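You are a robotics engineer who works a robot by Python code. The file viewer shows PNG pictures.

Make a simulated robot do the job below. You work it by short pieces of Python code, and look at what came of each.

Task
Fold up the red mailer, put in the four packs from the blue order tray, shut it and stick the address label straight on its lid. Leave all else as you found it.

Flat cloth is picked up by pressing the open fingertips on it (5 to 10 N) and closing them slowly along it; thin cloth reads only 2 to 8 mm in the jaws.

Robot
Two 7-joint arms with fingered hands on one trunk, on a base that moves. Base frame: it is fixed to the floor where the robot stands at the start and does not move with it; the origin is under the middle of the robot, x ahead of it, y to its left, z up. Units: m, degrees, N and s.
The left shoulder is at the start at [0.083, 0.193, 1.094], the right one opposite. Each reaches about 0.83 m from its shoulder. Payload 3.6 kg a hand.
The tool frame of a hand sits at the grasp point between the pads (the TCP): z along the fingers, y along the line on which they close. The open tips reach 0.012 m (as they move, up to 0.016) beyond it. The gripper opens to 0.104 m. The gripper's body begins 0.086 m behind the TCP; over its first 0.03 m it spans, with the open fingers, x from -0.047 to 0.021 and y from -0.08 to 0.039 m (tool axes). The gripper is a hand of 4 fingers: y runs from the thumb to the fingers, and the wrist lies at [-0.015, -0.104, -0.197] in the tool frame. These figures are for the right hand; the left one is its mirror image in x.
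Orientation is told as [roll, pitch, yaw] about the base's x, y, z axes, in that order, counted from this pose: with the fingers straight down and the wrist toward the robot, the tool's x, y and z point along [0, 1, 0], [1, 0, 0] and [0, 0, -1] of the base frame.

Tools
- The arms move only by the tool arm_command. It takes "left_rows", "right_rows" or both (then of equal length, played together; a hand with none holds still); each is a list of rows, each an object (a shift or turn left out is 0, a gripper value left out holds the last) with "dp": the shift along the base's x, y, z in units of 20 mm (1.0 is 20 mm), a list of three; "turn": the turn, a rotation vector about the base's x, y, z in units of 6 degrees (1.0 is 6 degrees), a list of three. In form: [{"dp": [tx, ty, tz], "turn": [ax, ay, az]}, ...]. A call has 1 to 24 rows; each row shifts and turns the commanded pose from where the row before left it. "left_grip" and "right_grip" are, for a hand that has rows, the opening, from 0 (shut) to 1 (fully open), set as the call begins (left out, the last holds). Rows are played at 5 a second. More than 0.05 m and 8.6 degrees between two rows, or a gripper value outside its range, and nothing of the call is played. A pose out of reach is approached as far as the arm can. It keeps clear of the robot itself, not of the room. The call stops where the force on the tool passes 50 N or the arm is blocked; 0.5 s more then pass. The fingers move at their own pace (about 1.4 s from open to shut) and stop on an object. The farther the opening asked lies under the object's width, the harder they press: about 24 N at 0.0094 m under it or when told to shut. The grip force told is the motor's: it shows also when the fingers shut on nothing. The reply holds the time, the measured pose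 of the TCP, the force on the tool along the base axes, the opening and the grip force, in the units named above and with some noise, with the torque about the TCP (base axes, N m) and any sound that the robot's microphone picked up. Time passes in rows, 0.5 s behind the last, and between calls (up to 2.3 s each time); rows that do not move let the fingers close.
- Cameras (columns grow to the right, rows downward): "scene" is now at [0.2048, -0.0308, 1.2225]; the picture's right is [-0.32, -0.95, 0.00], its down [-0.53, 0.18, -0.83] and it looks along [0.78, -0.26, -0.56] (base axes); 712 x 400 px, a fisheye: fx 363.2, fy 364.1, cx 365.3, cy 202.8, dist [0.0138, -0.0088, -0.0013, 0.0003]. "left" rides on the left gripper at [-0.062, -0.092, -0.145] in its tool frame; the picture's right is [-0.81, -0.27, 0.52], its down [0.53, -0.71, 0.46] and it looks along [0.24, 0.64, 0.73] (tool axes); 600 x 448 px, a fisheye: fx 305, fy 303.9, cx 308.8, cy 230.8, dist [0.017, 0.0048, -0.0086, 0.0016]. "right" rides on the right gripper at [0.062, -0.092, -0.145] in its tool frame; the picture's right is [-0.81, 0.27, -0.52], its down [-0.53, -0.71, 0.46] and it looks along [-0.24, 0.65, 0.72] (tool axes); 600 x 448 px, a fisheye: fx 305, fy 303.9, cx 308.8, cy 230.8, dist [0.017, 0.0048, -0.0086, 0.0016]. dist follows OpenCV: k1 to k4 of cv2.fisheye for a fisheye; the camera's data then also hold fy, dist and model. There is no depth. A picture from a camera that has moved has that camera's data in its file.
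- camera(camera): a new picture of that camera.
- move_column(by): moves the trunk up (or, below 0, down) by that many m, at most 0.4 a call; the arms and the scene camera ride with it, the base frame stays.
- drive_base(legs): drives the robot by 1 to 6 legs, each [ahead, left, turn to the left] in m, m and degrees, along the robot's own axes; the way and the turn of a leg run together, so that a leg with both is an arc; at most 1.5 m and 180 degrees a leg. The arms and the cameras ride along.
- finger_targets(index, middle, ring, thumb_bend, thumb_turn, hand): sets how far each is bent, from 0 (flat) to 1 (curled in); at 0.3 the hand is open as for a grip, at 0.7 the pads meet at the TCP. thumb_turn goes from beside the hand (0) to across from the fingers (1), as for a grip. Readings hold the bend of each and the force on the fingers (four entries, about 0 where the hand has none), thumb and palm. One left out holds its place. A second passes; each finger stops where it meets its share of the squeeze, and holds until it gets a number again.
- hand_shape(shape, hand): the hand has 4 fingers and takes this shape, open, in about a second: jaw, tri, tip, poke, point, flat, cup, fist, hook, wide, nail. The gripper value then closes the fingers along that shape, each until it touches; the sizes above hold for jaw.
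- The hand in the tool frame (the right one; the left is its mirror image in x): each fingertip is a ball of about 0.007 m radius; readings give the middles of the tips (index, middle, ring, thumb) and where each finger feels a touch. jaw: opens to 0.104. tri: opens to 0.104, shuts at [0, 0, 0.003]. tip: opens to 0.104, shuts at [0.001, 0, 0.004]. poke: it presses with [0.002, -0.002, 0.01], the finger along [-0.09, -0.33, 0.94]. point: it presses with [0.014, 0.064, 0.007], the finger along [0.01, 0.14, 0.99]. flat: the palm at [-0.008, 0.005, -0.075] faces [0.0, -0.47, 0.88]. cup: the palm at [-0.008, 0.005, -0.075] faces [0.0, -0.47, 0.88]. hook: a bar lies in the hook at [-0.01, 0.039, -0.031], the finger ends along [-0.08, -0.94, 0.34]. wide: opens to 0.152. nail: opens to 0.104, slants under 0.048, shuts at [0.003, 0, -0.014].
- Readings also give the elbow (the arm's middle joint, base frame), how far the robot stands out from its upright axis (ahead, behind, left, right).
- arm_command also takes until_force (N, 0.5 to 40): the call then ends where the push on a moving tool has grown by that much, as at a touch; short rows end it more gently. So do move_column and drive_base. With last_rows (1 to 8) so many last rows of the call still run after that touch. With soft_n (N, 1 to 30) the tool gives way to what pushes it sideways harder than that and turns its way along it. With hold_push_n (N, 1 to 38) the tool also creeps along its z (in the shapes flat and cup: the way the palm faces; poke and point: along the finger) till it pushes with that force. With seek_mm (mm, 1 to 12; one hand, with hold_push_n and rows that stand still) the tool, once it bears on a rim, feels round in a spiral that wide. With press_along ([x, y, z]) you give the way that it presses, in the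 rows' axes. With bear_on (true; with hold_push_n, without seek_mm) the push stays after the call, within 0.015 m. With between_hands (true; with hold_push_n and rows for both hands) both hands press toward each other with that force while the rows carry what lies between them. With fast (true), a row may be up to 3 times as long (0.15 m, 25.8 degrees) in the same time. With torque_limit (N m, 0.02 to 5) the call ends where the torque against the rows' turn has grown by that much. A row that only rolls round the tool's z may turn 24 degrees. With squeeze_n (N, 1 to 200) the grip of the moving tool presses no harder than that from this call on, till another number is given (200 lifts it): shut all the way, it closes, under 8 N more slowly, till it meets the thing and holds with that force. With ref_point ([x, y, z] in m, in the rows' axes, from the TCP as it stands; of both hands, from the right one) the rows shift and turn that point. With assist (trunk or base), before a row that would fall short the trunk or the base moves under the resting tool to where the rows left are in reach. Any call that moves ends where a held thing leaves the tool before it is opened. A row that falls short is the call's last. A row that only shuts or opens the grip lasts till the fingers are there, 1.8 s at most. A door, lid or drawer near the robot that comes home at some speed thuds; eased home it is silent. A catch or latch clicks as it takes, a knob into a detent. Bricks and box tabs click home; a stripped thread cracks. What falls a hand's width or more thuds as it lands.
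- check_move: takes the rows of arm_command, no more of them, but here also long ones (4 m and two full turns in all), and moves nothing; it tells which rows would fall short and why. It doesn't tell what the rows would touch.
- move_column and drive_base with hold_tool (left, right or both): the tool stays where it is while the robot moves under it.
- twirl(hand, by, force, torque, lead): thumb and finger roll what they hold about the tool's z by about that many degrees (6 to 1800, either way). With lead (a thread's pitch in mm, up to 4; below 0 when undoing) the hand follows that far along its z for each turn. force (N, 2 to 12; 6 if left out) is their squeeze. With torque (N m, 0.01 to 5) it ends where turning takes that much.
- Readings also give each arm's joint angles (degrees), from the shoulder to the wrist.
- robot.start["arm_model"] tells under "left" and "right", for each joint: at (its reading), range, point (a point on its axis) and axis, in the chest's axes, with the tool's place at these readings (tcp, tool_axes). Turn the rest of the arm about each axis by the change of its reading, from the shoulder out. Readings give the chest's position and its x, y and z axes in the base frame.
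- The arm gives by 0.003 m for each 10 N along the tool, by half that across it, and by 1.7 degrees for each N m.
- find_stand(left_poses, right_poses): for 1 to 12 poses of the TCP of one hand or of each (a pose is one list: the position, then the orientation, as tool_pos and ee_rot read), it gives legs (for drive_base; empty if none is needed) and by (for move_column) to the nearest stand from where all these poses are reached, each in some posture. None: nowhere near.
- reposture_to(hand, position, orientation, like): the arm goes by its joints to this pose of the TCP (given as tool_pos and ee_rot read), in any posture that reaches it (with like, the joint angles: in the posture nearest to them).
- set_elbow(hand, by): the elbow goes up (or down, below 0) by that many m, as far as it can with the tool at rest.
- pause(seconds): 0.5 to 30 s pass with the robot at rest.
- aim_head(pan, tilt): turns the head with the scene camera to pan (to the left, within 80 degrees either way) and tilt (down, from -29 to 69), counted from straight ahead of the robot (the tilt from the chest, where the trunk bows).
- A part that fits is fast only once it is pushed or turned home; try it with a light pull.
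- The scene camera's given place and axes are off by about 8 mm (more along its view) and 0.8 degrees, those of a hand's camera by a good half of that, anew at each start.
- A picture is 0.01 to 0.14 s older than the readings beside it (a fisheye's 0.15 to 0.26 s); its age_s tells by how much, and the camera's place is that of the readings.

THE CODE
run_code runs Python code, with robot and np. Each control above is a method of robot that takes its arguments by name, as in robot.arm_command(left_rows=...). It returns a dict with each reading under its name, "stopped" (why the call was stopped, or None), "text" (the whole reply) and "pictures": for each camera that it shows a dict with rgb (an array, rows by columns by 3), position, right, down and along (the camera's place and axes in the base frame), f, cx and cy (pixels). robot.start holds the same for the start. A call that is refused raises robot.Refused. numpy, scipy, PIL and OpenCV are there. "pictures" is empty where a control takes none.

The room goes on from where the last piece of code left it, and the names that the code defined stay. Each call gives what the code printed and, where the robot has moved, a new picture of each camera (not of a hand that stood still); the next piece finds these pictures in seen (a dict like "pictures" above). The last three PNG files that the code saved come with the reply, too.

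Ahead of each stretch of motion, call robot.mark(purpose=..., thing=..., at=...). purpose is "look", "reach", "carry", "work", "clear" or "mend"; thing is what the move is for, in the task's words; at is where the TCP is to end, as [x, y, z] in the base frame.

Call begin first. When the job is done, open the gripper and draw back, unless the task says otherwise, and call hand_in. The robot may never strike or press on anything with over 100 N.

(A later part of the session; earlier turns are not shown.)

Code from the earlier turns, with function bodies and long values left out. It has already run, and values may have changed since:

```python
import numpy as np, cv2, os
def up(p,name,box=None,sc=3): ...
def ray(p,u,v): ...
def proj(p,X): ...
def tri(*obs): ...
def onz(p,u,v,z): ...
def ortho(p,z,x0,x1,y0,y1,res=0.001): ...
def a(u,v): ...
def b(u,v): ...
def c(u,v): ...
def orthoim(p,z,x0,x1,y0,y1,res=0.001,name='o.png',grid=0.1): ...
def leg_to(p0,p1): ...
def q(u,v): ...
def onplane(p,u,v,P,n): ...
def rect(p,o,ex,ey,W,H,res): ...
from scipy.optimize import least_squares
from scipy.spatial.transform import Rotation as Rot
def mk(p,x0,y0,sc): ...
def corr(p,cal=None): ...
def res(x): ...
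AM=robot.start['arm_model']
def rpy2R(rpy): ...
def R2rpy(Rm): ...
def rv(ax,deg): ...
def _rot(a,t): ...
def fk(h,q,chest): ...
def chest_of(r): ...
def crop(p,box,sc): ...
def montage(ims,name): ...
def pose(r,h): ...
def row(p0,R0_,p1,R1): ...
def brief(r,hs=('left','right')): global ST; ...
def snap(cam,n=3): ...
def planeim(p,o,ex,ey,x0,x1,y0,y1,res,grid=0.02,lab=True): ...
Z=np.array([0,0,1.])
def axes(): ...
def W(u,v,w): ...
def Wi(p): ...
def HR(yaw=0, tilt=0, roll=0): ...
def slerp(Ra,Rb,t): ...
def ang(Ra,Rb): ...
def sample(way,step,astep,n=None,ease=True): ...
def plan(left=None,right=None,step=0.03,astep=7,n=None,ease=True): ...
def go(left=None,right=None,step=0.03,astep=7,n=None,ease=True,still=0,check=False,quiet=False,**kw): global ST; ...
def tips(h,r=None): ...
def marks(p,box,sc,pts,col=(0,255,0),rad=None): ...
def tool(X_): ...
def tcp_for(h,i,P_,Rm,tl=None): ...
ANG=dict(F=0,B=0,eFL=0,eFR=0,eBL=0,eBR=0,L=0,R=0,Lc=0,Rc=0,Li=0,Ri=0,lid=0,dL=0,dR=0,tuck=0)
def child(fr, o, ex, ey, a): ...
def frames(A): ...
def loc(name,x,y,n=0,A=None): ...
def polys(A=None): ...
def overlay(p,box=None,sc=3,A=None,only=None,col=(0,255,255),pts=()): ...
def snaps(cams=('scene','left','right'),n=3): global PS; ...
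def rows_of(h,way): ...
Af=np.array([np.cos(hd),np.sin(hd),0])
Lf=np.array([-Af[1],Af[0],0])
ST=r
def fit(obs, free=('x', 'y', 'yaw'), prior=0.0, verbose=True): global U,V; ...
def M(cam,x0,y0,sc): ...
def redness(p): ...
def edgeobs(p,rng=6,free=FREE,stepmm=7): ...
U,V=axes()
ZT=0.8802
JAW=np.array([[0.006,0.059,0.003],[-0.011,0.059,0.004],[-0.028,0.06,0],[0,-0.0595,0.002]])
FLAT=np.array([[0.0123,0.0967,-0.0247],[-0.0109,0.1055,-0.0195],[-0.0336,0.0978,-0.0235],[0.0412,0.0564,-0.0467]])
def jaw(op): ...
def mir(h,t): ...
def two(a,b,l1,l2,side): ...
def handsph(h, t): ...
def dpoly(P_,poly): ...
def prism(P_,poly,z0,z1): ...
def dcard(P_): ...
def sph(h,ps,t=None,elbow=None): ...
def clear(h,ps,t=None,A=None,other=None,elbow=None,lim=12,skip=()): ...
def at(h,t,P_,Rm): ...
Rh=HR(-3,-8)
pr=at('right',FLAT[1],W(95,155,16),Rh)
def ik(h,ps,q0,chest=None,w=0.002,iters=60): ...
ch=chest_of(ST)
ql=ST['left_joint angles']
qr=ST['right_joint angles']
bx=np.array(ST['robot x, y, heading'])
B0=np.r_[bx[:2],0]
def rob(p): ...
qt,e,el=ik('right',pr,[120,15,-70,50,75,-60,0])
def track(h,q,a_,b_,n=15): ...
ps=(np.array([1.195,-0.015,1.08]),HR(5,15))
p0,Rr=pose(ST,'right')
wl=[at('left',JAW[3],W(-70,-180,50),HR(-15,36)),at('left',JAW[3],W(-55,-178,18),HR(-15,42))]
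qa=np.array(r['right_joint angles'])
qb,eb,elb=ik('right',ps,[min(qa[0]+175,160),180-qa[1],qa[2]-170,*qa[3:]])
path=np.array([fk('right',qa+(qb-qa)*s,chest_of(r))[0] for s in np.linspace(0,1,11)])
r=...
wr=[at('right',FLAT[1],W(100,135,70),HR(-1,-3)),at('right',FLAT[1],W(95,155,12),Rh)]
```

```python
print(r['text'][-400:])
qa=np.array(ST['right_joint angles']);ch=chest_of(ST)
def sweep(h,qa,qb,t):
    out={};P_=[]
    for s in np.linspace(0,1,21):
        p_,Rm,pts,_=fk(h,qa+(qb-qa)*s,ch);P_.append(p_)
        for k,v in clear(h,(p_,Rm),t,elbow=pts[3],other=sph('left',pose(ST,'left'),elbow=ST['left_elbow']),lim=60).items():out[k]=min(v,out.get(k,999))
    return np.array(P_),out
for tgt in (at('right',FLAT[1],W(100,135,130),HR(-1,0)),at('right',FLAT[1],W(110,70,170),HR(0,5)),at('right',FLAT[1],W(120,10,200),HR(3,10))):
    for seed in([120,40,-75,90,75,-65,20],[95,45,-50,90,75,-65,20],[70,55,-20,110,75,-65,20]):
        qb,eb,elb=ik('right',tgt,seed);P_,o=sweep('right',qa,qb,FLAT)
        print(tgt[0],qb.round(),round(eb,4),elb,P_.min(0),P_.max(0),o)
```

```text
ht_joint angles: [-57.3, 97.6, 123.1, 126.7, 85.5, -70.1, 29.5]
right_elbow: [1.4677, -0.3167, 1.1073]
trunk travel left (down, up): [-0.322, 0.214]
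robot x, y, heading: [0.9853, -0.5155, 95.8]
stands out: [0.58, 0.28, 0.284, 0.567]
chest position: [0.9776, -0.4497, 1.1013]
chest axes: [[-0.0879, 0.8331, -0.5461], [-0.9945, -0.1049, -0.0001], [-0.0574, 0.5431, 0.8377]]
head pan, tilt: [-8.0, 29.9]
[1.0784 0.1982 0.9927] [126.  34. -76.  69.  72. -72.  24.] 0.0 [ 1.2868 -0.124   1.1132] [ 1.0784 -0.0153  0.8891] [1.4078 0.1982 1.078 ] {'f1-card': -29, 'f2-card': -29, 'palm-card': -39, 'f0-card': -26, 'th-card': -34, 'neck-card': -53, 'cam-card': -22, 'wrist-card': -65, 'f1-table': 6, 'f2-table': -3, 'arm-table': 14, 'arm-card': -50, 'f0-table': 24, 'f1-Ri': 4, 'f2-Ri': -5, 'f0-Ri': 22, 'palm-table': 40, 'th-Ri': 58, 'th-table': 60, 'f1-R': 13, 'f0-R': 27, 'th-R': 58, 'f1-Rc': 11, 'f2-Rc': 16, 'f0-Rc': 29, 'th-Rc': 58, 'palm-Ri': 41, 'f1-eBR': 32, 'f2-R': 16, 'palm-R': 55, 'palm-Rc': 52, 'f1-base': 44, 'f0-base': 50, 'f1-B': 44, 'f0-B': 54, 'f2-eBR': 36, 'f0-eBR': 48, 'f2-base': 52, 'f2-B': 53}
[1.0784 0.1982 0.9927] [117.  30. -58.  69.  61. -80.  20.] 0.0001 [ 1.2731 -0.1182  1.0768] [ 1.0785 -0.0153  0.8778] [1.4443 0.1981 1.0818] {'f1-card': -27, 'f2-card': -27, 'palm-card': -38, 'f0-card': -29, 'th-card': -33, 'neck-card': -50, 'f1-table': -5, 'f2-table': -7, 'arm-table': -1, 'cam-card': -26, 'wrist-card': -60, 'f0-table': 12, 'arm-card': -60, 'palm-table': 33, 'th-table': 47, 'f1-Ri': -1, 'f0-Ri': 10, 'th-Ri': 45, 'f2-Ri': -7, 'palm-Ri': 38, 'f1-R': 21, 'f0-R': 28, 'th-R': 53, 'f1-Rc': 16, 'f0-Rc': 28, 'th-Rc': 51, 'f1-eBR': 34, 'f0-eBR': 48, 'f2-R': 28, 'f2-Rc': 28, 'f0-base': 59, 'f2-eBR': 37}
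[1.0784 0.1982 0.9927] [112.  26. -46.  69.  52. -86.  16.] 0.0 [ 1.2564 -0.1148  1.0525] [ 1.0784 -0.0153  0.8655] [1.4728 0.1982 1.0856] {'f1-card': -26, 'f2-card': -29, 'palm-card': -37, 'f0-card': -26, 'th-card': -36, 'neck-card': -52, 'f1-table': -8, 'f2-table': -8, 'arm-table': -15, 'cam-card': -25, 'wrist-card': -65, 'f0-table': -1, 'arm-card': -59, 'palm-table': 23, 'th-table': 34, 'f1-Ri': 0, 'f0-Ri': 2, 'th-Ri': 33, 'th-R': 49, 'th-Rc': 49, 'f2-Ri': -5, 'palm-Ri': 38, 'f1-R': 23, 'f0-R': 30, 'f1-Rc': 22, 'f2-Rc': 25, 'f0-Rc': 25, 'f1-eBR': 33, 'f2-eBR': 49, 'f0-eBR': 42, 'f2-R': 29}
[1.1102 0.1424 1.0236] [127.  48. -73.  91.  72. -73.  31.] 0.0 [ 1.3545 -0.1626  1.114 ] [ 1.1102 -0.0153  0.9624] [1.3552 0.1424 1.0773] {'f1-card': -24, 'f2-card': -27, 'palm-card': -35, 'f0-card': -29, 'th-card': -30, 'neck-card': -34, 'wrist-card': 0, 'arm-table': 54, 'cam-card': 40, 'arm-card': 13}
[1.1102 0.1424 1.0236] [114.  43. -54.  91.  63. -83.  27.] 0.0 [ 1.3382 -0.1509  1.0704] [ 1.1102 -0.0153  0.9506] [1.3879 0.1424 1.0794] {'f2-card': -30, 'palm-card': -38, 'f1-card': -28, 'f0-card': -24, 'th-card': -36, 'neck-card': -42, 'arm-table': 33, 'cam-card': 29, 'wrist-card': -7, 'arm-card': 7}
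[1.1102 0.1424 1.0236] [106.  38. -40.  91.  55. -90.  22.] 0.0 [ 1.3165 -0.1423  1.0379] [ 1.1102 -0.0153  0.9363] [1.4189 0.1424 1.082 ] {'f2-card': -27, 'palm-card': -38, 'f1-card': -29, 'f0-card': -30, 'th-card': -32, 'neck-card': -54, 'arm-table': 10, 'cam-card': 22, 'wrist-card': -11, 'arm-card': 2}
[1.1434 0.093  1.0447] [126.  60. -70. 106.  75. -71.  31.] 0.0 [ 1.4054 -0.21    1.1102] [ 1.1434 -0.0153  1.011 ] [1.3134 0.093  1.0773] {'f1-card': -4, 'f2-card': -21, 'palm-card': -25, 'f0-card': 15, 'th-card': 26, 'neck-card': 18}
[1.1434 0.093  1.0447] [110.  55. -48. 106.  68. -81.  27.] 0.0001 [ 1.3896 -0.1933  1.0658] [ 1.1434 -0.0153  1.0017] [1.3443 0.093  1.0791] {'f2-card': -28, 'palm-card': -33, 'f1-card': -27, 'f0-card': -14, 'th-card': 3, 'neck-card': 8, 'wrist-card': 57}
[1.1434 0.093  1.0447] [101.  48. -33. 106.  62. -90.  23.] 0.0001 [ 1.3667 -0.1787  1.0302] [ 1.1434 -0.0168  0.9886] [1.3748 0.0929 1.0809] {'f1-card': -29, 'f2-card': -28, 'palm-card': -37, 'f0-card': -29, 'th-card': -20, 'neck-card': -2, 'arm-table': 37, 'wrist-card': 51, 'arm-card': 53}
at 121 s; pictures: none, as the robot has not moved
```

```python
def chk(h,way):
    ps_=[pose(ST,h)]+way
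    return robot.check_move(**{h+'_rows':[row(*a_,*b_) for a_,b_ in zip(ps_,ps_[1:])]})['text'].split('\n')[0]
fin=[at('right',FLAT[1],W(100,135,70),HR(-1,-3)),at('right',FLAT[1],W(95,155,12),Rh)]
for mids in ([([1.22,-0.06,1.05],HR(5,15))],[([1.24,-0.08,1.0],HR(0,20))],[([1.22,-0.06,1.08],HR(0,20)),([1.2,-0.05,0.98],HR(0,25))],[([1.22,-0.05,1.1],HR(0,25)),([1.15,-0.05,1.1],HR(0,40))],
             [([1.24,-0.06,1.08],HR(0,15)),([1.26,0.0,1.0],HR(-10,30))],[([1.2,-0.06,1.12],HR(0,30)),([1.16,0.05,1.2],HR(0,50))]):
    print(mids[0][0],chk('right',[(np.array(a_),b_) for a_,b_ in mids]+fin)[:200])
```

```text
[1.22, -0.06, 1.05] right hand would fall short: row 3 (row 3: joint 2 at its end (1 is at the shoulder); short by 0.046 m and 5.0 degrees; another posture of the arm reaches the last pose; with assist the robot looks fo
[1.24, -0.08, 1.0] right hand would fall short: row 1 (row 1: joint 4 at its end (1 is at the shoulder); short by 0.01 m and 1.0 degrees; another posture of the arm reaches the last pose; with assist the robot looks for
[1.22, -0.06, 1.08] right hand would fall short: row 2 (row 2: joint 4 at its end (1 is at the shoulder); short by 0.046 m and 3.0 degrees; another posture of the arm reaches the last pose; with assist the robot looks fo
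[1.22, -0.05, 1.1] right hand would fall short: row 2, 3 (row 2: joint 4 at its end (1 is at the shoulder); short by 0.038 m and 9.0 degrees; another posture of the arm reaches the last pose; with assist the robot looks
[1.24, -0.06, 1.08] every row is in reach
[1.2, -0.06, 1.12] right hand would fall short: row 4 (row 4: joint 2 at its end (1 is at the shoulder); short by 0.044 m and 5.0 degrees; another posture of the arm reaches the last pose; with assist the robot looks fo
at 121 s; pictures: scene
```

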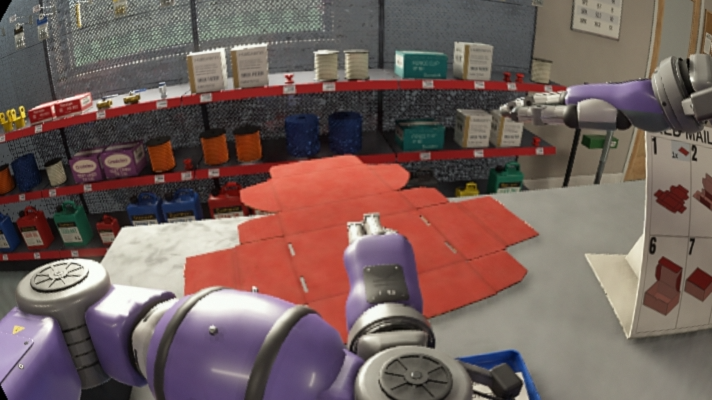

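```python
w1=[(np.array([1.24,-0.06,1.08]),HR(0,15)),(np.array([1.26,0.0,1.0]),HR(-10,30))]
for w in w1+fin:print(clear('right',w,FLAT,lim=40))
go(right=w1+fin,step=0.03,check=True)
r=go(right=w1,step=0.02,astep=5)
print(chk('right',fin))
```

```text
{}
{'f2-card': 40, 'palm-card': 36}
{}
{'f1-B': 5, 'f2-B': 10, 'f0-B': 11, 'th-B': 38, 'f1-lid': 8, 'f2-lid': 18, 'f0-lid': 17, 'f1-eBR': 22, 'f2-eBR': 10, 'f1-dR': 17, 'f2-dR': 18, 'f1-table': 26, 'f2-table': 28, 'f0-table': 24, 'th-table': 40}
18 every row is in reach
right fingertips at the last pose, as now bent (base frame): [[1.026, 0.303, 0.904], [1.045, 0.315, 0.894], [1.069, 0.316, 0.903], [1.008, 0.26, 0.932]]
t 123.9 stopped None
right [1.2607, -0.0002, 1.0003] [-0.1, -30.1, 99.1] F [0.1, 0.0, -0.1] T [0.03, 0.02, 0.03] w 0.0 0.1 flat ff [0.0, 0.1, 0.1, 0.0, 0.1, 0.0]
   q [-50.2, 78.4, 92.3, 138.8, 48.0, -44.9, 52.8] elbow [1.4816, -0.4133, 1.0823]
  >> right joints allow a turn about the tool's z of: [20.0, -220.0]
every row is in reach
at 124 s; pictures: scene, right
```

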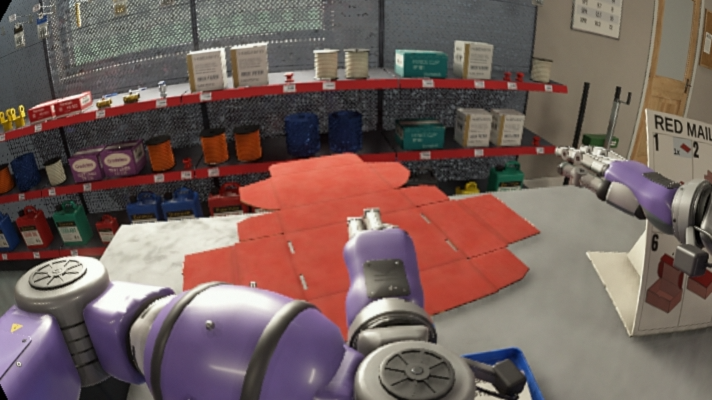

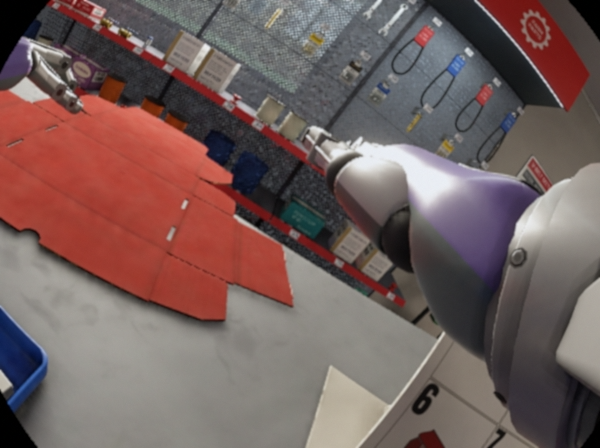

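```python
p0,Rr=pose(ST,'right');mid=(p0+(fin[0][0]-p0)*0.55+0.02*Z,slerp(Rr,fin[0][1],0.55))
print(chk('right',[mid]+fin))
r=go(right=[mid],step=0.025)
print(chk('right',fin))
```

```text
every row is in reach
t 126.4 stopped None
right [1.1581, 0.1078, 0.9871] [-0.6, -12.1, 103.9] F [0.2, -0.2, 0.2] T [0.03, 0.01, 0.0] w 0.0 0.2 flat ff [0.0, 0.1, 0.1, 0.0, 0.0, 0.0]
   q [-44.4, 116.0, 86.6, 110.5, 63.8, -58.8, 47.0] elbow [1.419, -0.2244, 1.1276]
  >> right joints allow a turn about the tool's z of: [100.0, -120.0]
right hand would fall short: row 2 (row 2: joint 2 at its end (1 is at the shoulder); short by 0.045 m and 5.0 degrees; another posture of the arm reaches the last pose; with assist the robot looks for a place from which the rows are in reach)
at 126 s; pictures: scene, right
```

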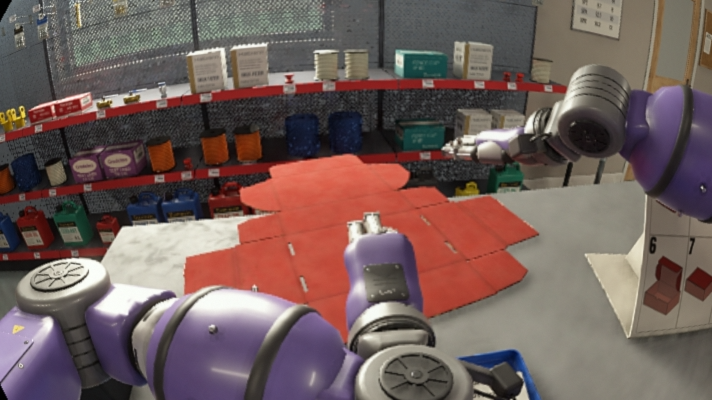

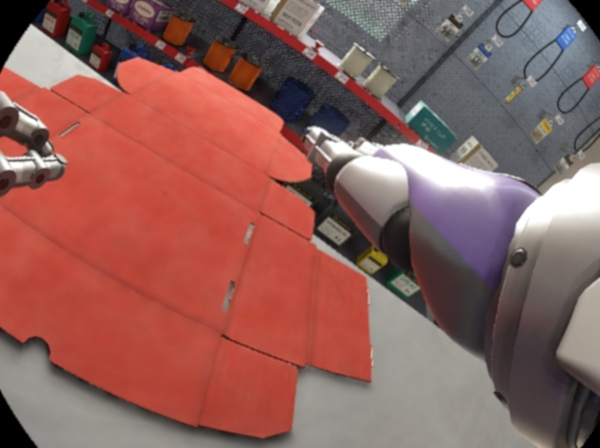

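```python
def chest_at(x,y,hdg):
    b=np.array(ST['robot x, y, heading']);cp,cR=chest_of(ST);Rz=rv(Z,hdg-b[2])
    return np.array([x,y,0])+Rz@(cp-np.r_[b[:2],0]),Rz@cR
def sim(h,way,t,q0=None,chest=None,As=None,other=None,lim=10,skip=(),sub=4):
    chest=chest or chest_of(ST);q=np.array(q0 if q0 is not None else ST[h+'_joint angles'],float);prev=fk(h,q,chest)[:2]
    for i,w in enumerate(way):
        for s in np.linspace(0,1,sub+1)[1:]:q,e,el=ik(h,(prev[0]+(w[0]-prev[0])*s,slerp(prev[1],w[1],s)),q,chest)
        prev=w;wr_=w[0]+w[1]@mir(h,[-.015,-.104,-.197]);sh=fk(h,q,chest)[2][1]
        print(i,q.round().astype(int),'err %.0f'%(e*1e3),'d %.3f'%np.linalg.norm(wr_-sh),el.round(2),clear(h,w,t,A=As[i] if As else None,elbow=el,other=other,lim=lim,skip=skip))
    return q
def Aw(**k):d=dict(ANG);d.update(k);return d
ch2=chest_at(0.895,-0.478,96)
print('seesaw');sim('right',fin+[at('right',FLAT[1],W(70,35,6),HR(20,-12))],FLAT,chest=ch2,lim=0)
print('front');ths=[0,20,45,70,95,120]
way=[at('left',JAW[3],W(*loc('F',-70,66,-11,Aw(F=t if t else 22))),HR(-35,42)) for t in ths]
q_=sim('left',way,JAW,chest=ch2,As=[Aw(F=t or 22) for t in ths],other=sph('right',at('right',FLAT[1],W(70,35,6),HR(20,-12)),FLAT),lim=15)
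TH=np.array([*FLAT[:3],[0.0,-0.016,0.003]]);TH[:3]=JAW[:3]
print('back');ths=[0,15,30,45,60,80,100,120];yaws=[-35,-50,-60,-70,-78,-85,-85,-85]
def HB(yaw,tilt,th):
    return rv(U,th)@HR(yaw,tilt)
As=[Aw(F=90,B=t) for t in ths]
way=[at('left',TH[3],W(*loc('dL',55,42,-11,A_k)),HB(y,42,max(0,t-25)*0.85)) for t,y,A_k in zip(ths,yaws,As)]
q_=sim('left',way,TH,q0=q_,chest=ch2,As=As,lim=8)
```

```text
seesaw
0 [-48 129  85  83  83 -61  23] err 0 d 0.489 [ 1.28 -0.13  1.13] {}
1 [-52 136  83  73  84 -60  23] err 0 d 0.517 [ 1.24 -0.11  1.11] {}
2 [-51 117  84  94  93 -64  -2] err 0 d 0.451 [ 1.32 -0.18  1.11] {'f1-base': -1}
front
0 [111   8 -96 122  -4 -92  91] err 0 d 0.343 [ 0.65 -0.11  1.02] {'th-F': -6, 'th-table': 9, 'arm-disp': 12}
1 [111   8 -97 122  -4 -92  91] err 0 d 0.343 [ 0.65 -0.11  1.02] {'th-F': -7, 'th-table': 6, 'arm-disp': 10}
2 [113   9 -93 122   0 -91  89] err 0 d 0.343 [ 0.64 -0.11  1.04] {'th-F': -3}
3 [115  11 -90 120   4 -87  87] err 0 d 0.351 [ 0.63 -0.11  1.05] {'th-F': 1}
4 [117  13 -89 117   5 -82  86] err 0 d 0.365 [ 0.62 -0.11  1.06] {'th-F': 1}
5 [116  15 -89 113   5 -76  86] err 0 d 0.383 [ 0.61 -0.11  1.06] {'th-F': 1}
back
0 [108  22 -89  63  -6 -20  90] err 0 d 0.542 [ 0.57 -0.13  1.02] {'th-dL': -9, 'th-table': 5, 'arm-disp': -1}
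1 [116  23 -96  57  -1   3  90] err 0 d 0.556 [ 0.57 -0.13  1.05] {'th-dL': -7}
2 [118  25 -95  55  -3  15  87] err 0 d 0.559 [ 0.56 -0.13  1.07] {'f2-dL': 7, 'th-dL': -6}
3 [117  28 -88  60  -7  23  75] err 0 d 0.550 [ 0.54 -0.14  1.06] {'f2-lid': 8, 'f2-dL': 8, 'th-dL': -8}
4 [117  32 -86  68 -12  26  67] err 0 d 0.531 [ 0.52 -0.15  1.07] {'th-dL': -9}
5 [118  38 -85  83 -18  22  57] err 0 d 0.488 [ 0.5  -0.17  1.07] {'th-dL': -9}
6 [111  44 -81 100 -26  10  45] err 0 d 0.429 [ 0.47 -0.2   1.05] {'f2-lid': 5, 'th-dL': -9}
7 [100  46 -75 112 -36   2  31] err 0 d 0.384 [ 0.47 -0.22  1.01] {'f2-lid': 2, 'f2-dL': 6, 'th-dL': -9, 'arm-disp': -4}
at 126 s; pictures: none, as the robot has not moved
```

```python
robot.mark(purpose="reach",thing="red mailer: front wall and overhanging back wall",at=list(pr[0]))
r=go(left=[at('left',JAW[3],W(-55,-178,55),HR(-35,36))],step=0.015,astep=6)
if r['left_elbow'][2]<1.07:
    r=robot.set_elbow(hand='left',by=float(1.09-r['left_elbow'][2]));brief(r,['left'])
if ST['left_elbow'][2]>1.05:
    r=robot.drive_base(legs=[leg_to(ST['robot x, y, heading'],[0.895,-0.478,96.0])]);brief(r);print(r['robot x, y, heading'])
```

```text
t 127.8 stopped None
left [1.0245, 0.0001, 0.9739] [0.3, -36.2, 73.6] F [0.1, -0.5, 0.6] T [0.03, 0.0, 0.0] w 0.0991 0.1 jaw ff [0.0, 0.0, 0.0, 0.1, 0.0, 0.1]
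   q [114.1, 21.4, -86.7, 128.5, 10.9, -86.3, 83.2] elbow [0.6649, -0.1665, 1.0481]
  >> left joints allow a turn about the tool's z of: [70.0, -80.0]
t 128.7 stopped None
left [1.0244, 0.0, 0.9739] [0.3, -36.2, 73.7] F [-0.6, 0.5, 0.7] T [-0.01, 0.01, -0.03] w 0.0991 0.2 jaw ff [0.0, 0.0, 0.0, 0.1, 0.1, 0.0]
   q [122.6, 21.3, -94.5, 128.5, 13.5, -84.6, 91.6] elbow [0.6674, -0.1667, 1.0915]
t 133.0 stopped stopped in leg 1: the robot was blocked (the scanner: something stands in the base's way); the commanded pose is now the measured one
left [0.9678, 0.0229, 0.9733] [0.3, -36.2, 73.7] F [-0.4, -0.1, -0.3] T [0.06, 0.0, -0.01] w 0.0991 0.1 jaw ff [0.0, 0.1, 0.0, 0.1, 0.0, 0.0]
   q [123.1, 21.1, -95.1, 128.3, 13.6, -84.3, 92.3] elbow [0.6102, -0.1405, 1.0977]
right [1.1008, 0.1304, 0.9875] [-0.6, -12.1, 103.9] F [-0.1, -0.3, 0.1] T [0.01, -0.01, -0.01] w 0.0 0.1 flat ff [0.1, 0.0, 0.0, 0.0, 0.0, 0.0]
   q [-46.5, 116.0, 88.7, 110.5, 63.2, -59.3, 46.7] elbow [1.3584, -0.1999, 1.1238]
  >> stops so far: 1
  >> stopped in leg 1: the robot was blocked (the scanner: something stands in the base's way); the commanded pose is now the measured one
[0.9265, -0.4891, 95.6]
at 133 s; pictures: scene, right, left
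```

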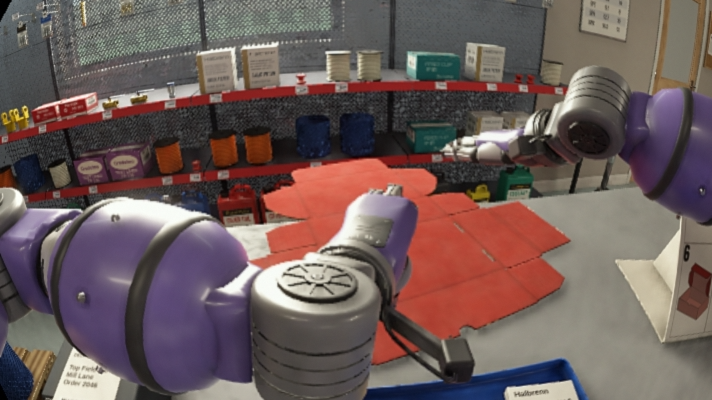

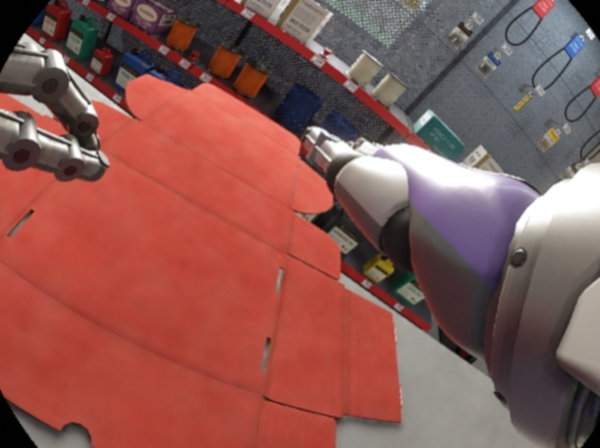

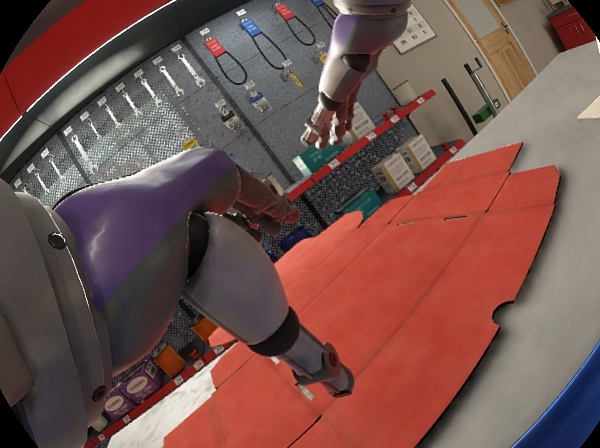

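```python
bx=np.array(ST['robot x, y, heading']);hd=np.radians(bx[2]);Af=np.array([np.cos(hd),np.sin(hd),0]);Lf=np.array([-Af[1],Af[0],0]);B0=np.r_[bx[:2],0]
Rh=HR(0,-6)
fin=[at('right',FLAT[1],W(100,145,55),HR(-1,-3)),at('right',FLAT[1],W(100,155,12),Rh)]
print(chk('right',fin+[at('right',FLAT[1],W(100,155,-2),Rh)]))
sim('right',fin,FLAT,lim=0)
wl=[at('left',JAW[3],W(-75,-178,35),HR(-30,40)),at('left',JAW[3],W(-65,-178,14),HR(-30,43))]
print(chk('left',wl));q_=sim('left',wl,JAW,lim=15)
As=[Aw(F=90,B=t) for t in ths]
way=[at('left',TH[3],W(*loc('dL',55,42,-11,A_k)),HB(y,42,max(0,t-25)*0.85)) for t,y,A_k in zip(ths,yaws,As)]
sim('left',way,TH,q0=q_,As=As,lim=8)
snaps(n=3);overlay(PS['right'],(0,0,500,448),2).save('b.png');overlay(PS['left'],(200,0,600,448),2).save('c.png')
```

```text
every row is in reach
0 [-51 137  86  75  81 -60  23] err 0 d 0.513 [ 1.27 -0.12  1.12] {}
1 [-55 141  86  68  83 -58  18] err 0 d 0.532 [ 1.26 -0.11  1.1 ] {}
every row is in reach
0 [ 119    9  -99  128    6 -101   98] err 0 d 0.317 [ 0.67 -0.12  1.07] {}
1 [ 117    7 -103  126   -1 -101  100] err 0 d 0.327 [ 0.68 -0.12  1.06] {'th-F': 13, 'th-table': 8, 'th-tray': 11}
0 [113  22 -99  56 -19 -14 112] err 0 d 0.557 [ 0.61 -0.15  1.04] {'th-dL': -9, 'th-table': 5, 'arm-disp': 8}
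1 [111  22 -85  47 -28  13 108] err 0 d 0.574 [ 0.61 -0.15  1.04] {'th-dL': -7}
2 [112  22 -78  44 -28  26  99] err 0 d 0.578 [ 0.61 -0.15  1.04] {'f2-dL': 7, 'th-dL': -6}
3 [110  25 -71  49 -29  34  85] err 0 d 0.570 [ 0.59 -0.15  1.04] {'f2-lid': 8, 'f2-dL': 8, 'th-dL': -8}
4 [110  30 -69  59 -32  36  76] err 0 d 0.551 [ 0.57 -0.17  1.04] {'th-dL': -9}
5 [108  37 -68  76 -37  32  67] err 0 d 0.508 [ 0.54 -0.19  1.04] {'th-dL': -9}
6 [101  44 -66  95 -44  20  57] err 0 d 0.448 [ 0.51 -0.22  1.02] {'f2-lid': 5, 'th-dL': -9}
7 [ 90  47 -61 108 -50  13  42] err 0 d 0.401 [ 0.5  -0.25  0.98] {'f2-lid': 2, 'f2-dL': 6, 'th-dL': -9, 'arm-disp': -18}
at 133 s; pictures: scene, b.png, c.png
```

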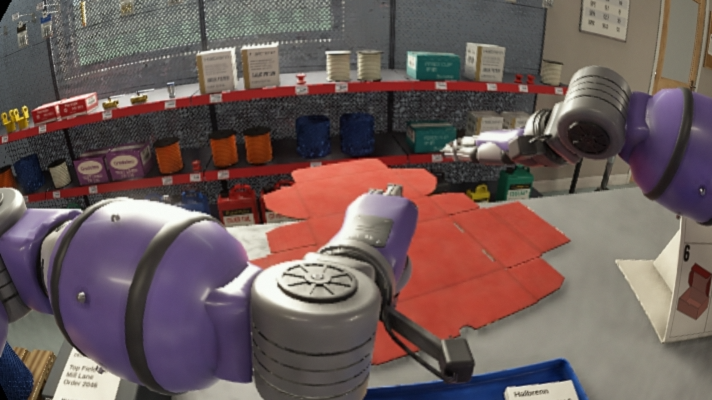

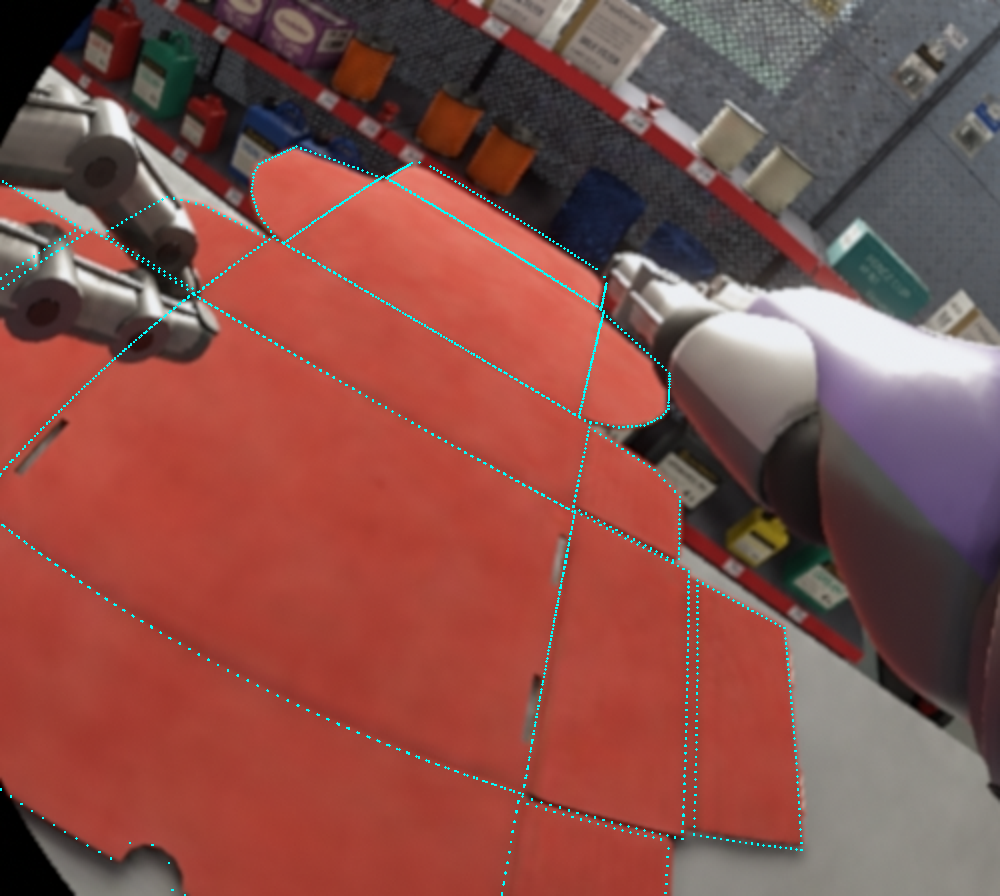

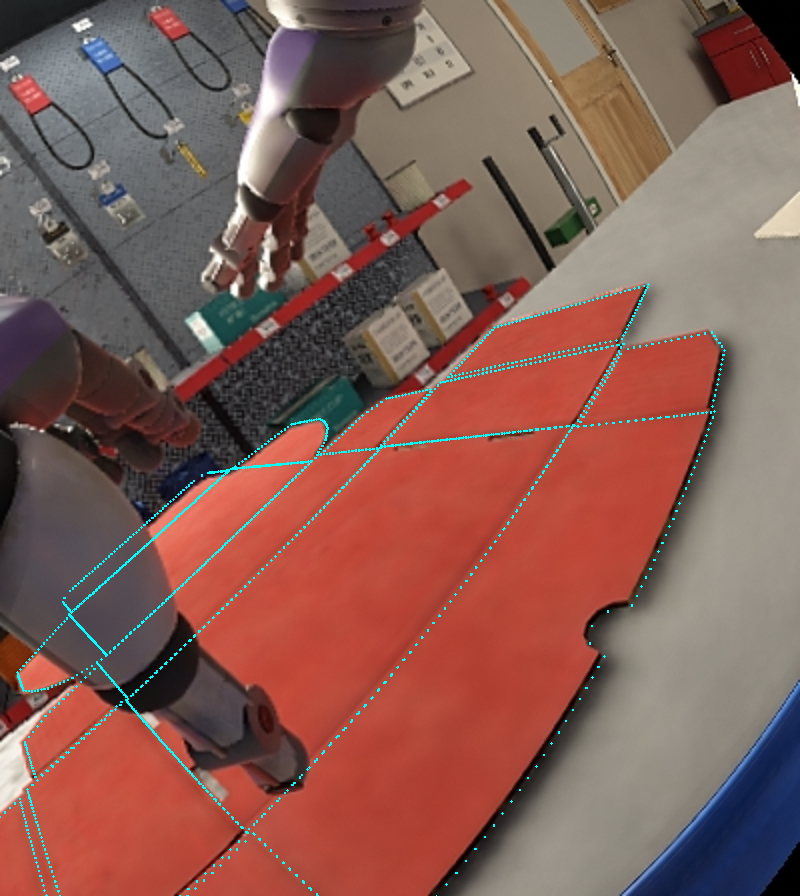

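```python
robot.mark(purpose="work",thing="red mailer: tip its front up over the table's edge",at=list(at('right',FLAT[1],W(100,155,1),Rh)[0]))
r=go(left=wl,right=fin,step=0.022,quiet=True)
r=go(right=[at('right',FLAT[1],W(100,155,1),Rh)],step=0.002,ease=False,until_force=10);print(Wi(tips('right')),Wi(tips('left'))[3],r['left_elbow'])
snaps(n=3);overlay(PS['left'],(200,0,600,448),3).save('c.png')
```

```text
t 136.6 stopped None
right [1.0754, 0.2167, 0.8762] [0.0, 5.8, 109.0] F [0.4, -0.3, 1.0] T [0.1, -0.01, -0.03] w 0.0 0.1 flat ff [0.0, 1.0, 0.0, 0.0, 0.1, 0.0]
   q [-54.7, 140.9, 83.2, 68.1, 84.0, -56.0, 19.0] elbow [1.2553, -0.1111, 1.1006]
  >> right_touch: [-, [-0.0099, 0.1082, -0.0182], -, -]
  >> right joints allow a turn about the tool's z of: [30.0, -30.0]
  >> stops so far: 1
[[ 78.2701 146.9199   8.8014]
 [100.8803 156.6951   7.3035]
 [124.1711 147.8451   7.4964]
 [ 49.3306 109.0796  34.7614]] [ -66.3037 -178.8341   13.3452] [0.6837, -0.12, 1.0571]
at 137 s; pictures: scene, right, left, c.png
```

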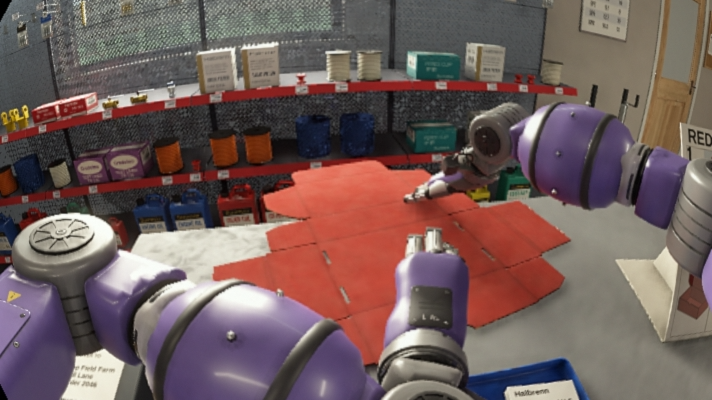

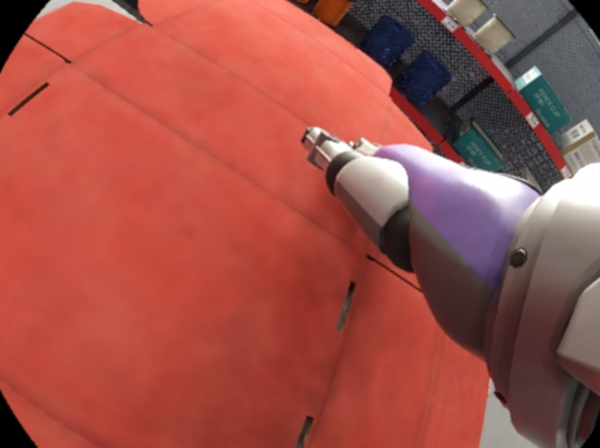

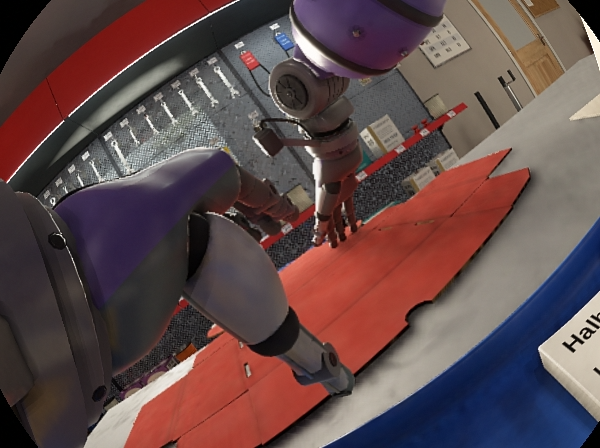

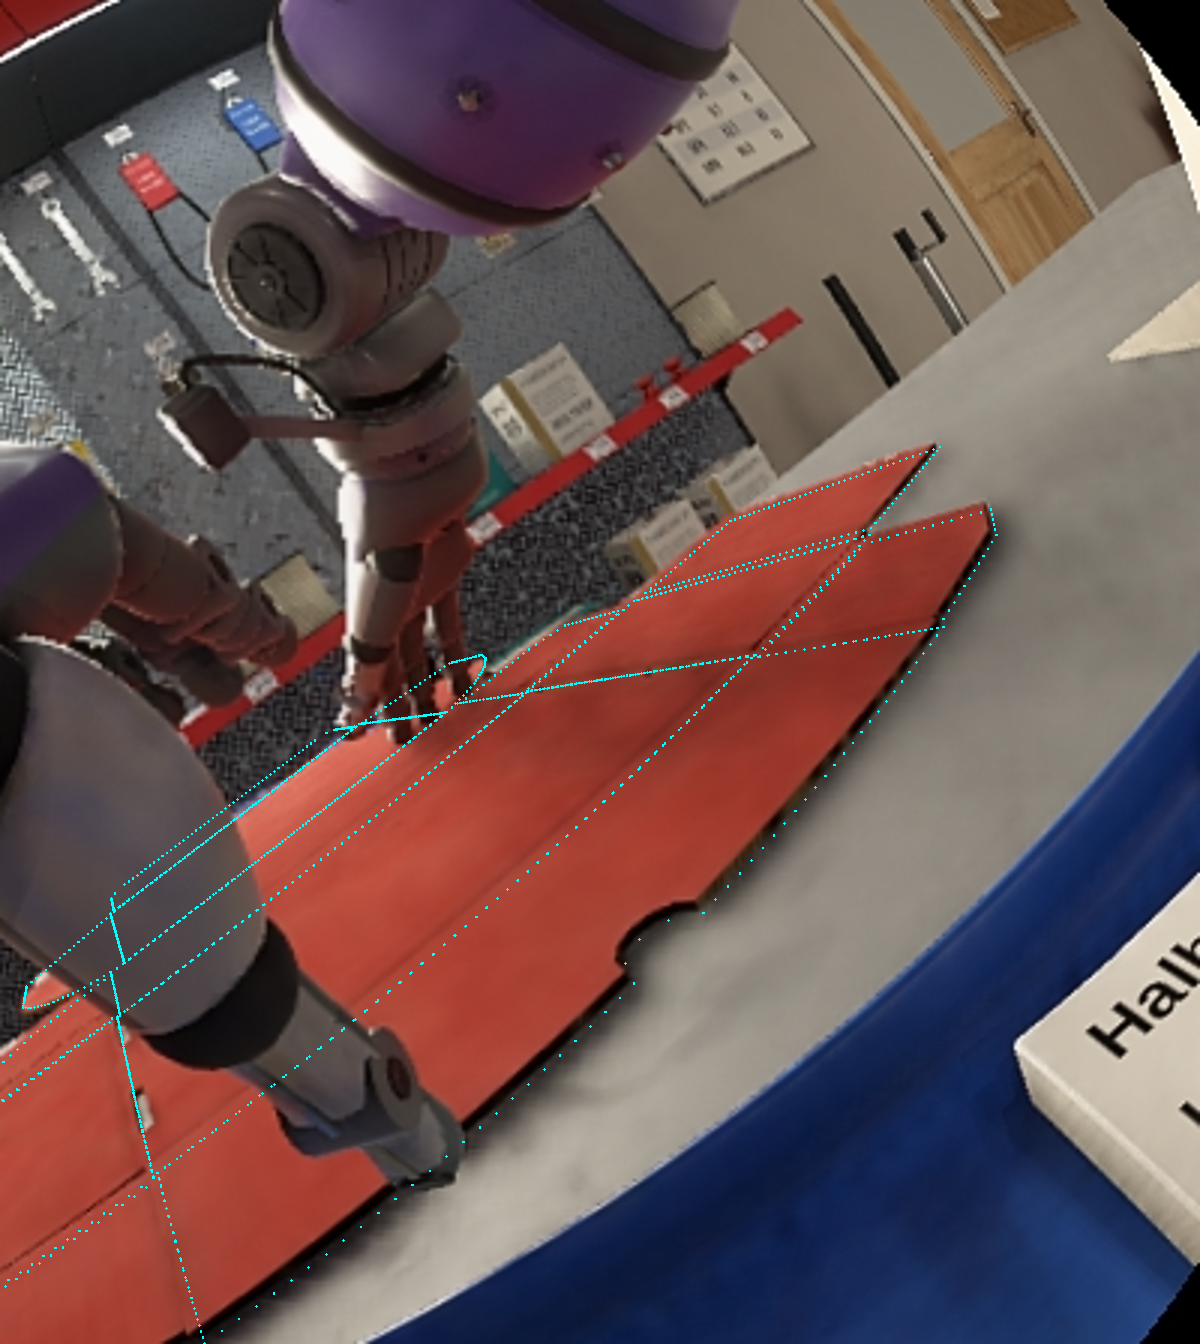

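```python
p0,Rr=pose(ST,'right')
r=go(right=[(p0-0.006*Z+0.002*V,Rr)],step=0.0015,ease=False,until_force=10);print(Wi(tips('right')),r['right_fingertips'])
snaps(n=3);overlay(PS['left'],(200,0,600,448),3).save('c.png')
```

```text
t 138.1 stopped None
right [1.0739, 0.2179, 0.8709] [0.0, 5.7, 109.0] F [-0.2, -0.6, 3.1] T [0.21, 0.04, 0.01] w 0.0 0.1 flat ff [0.1, 1.6, 0.1, 0.0, 0.0, 0.0]
   q [-55.2, 141.3, 83.1, 67.2, 84.0, -55.2, 18.7] elbow [1.2552, -0.1092, 1.0979]
  >> right_touch: [-, [-0.0104, 0.1046, -0.0123], -, -]
  >> right joints allow a turn about the tool's z of: [30.0, -30.0]
  >> stops so far: 1
[[ 77.2442 148.5179   3.6737]
 [ 99.0522 156.1682  -3.0215]
 [123.1452 149.4454   2.3703]
 [ 48.3047 110.6324  29.5675]] [[0.0123, 0.0967, -0.0247], [-0.0095, 0.105, -0.0188], [-0.0336, 0.0978, -0.0235], [0.0412, 0.0564, -0.0467]]
at 138 s; pictures: scene, right, c.png
```

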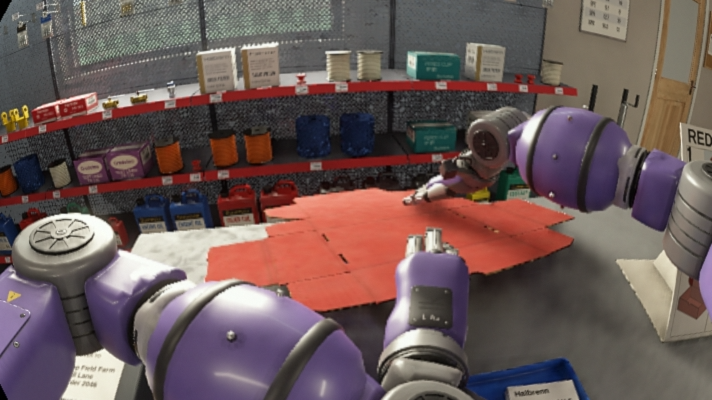

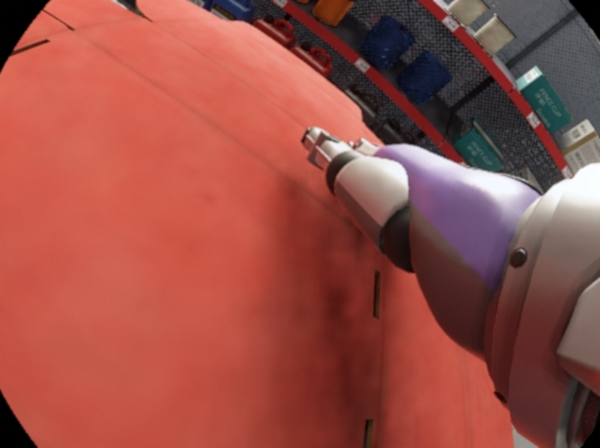

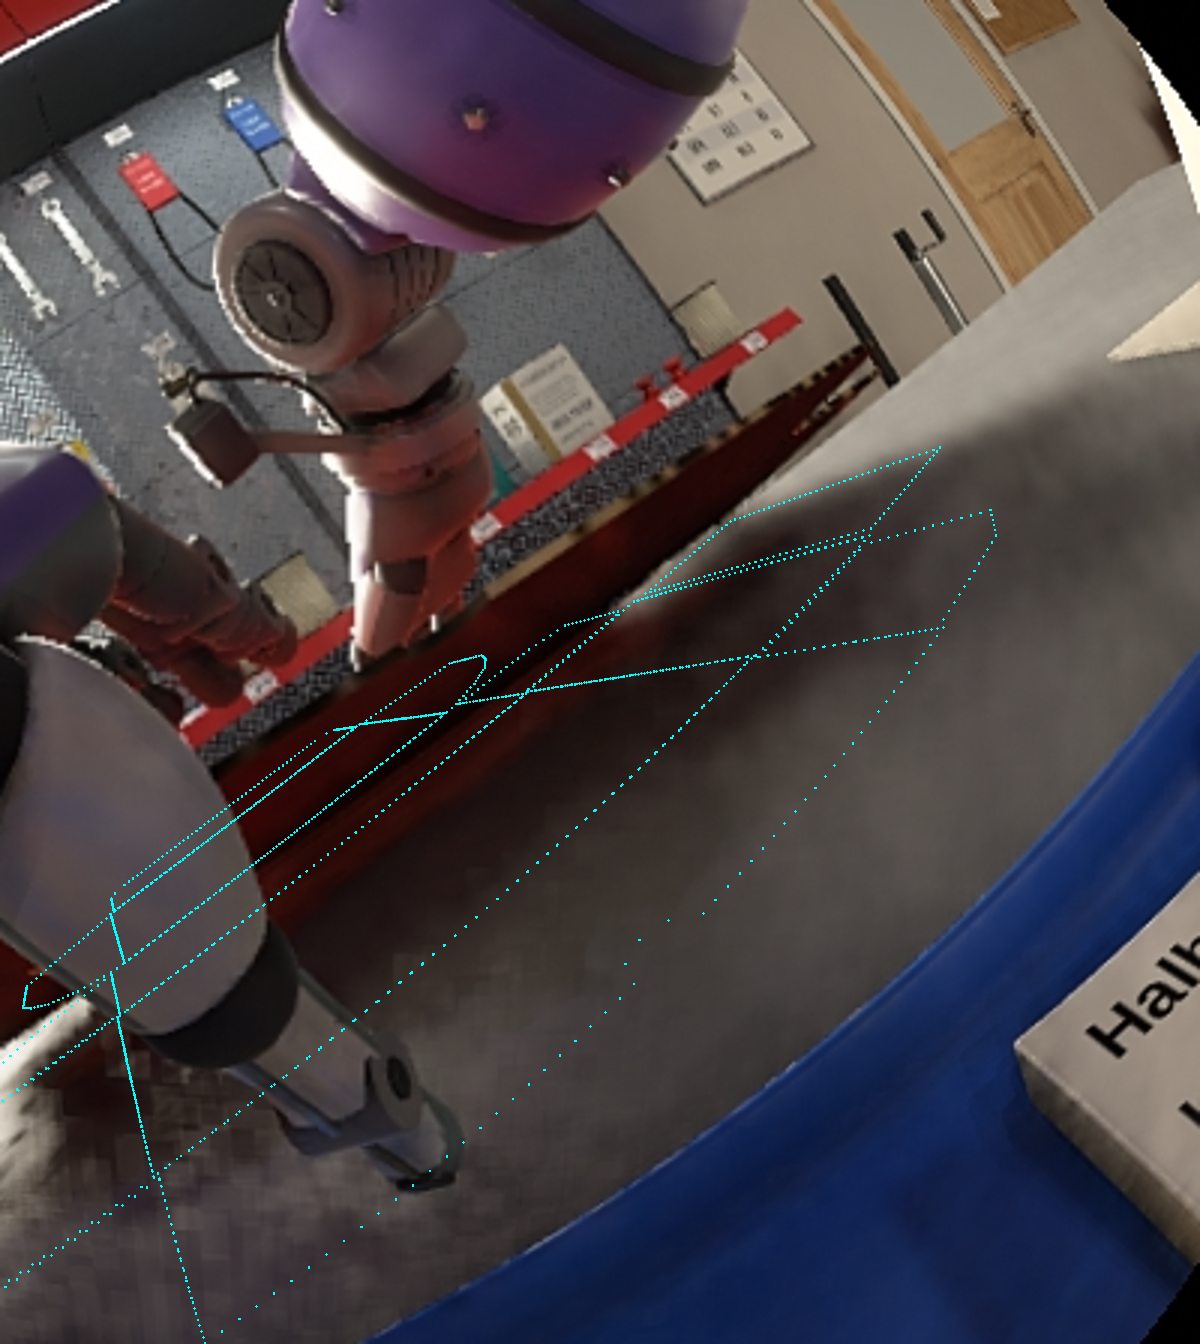

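```python
E0=np.array([0.96,0.277,ZT]);ED=np.array([np.cos(np.radians(9)),np.sin(np.radians(9)),0])
crop(PS['scene'],(190,170,590,330),4).save('a.png');crop(PS['right'],(0,0,480,448),2).save('b.png')
fs=M('scene',0,0,1);fr=M('right',0,0,1);fl=M('left',200,0,3)
ob=[(fs(573,217),'Ri',-76,77.5),(fs(574,239),'eFR',63,76.5),(fs(205,281),'Li',-76,77.5),(fs(210,248),'Li',76,77.5),(fs(325,236),'base',-119,60),(fs(347,262),'base',-119,-60),(fr(378,271),'base',119,60),(fr(376,318),'base',119,26),(fr(368,420),'base',119,-26),(fr(47,42),'base',-119,60),(fr(74,28),'base',-123.5,82)]
def rs(x):
    Rt=rv(ED,-x[0]);return np.concatenate([proj(p,E0+Rt@(W(*(loc(n,a_,b_)+[x[1],x[2],0]))-E0))-[u,v] for (p,u,v),n,a_,b_ in ob])
s=least_squares(rs,[10,0,0],loss='soft_l1');print(s.x,s.fun.round(1))
print(Wi(E0+rv(ED,-s.x[0])@(W(-65,-162.5+s.x[2],0)-E0)))
```

```text
[16.6087  1.3737  1.5577] [ 2.1 -1.2 -0.7 -2.8  1.8  9.6  2.2 -0.6 -1.5 -1.9  0.2 -0.4 -2.4  0.2 -1.6  1.2  0.4 -0.6  1.2 -1.2 -3.4  3.2]
[ -62.6359 -147.6161   88.7249]
at 138 s; pictures: a.png, b.png
```

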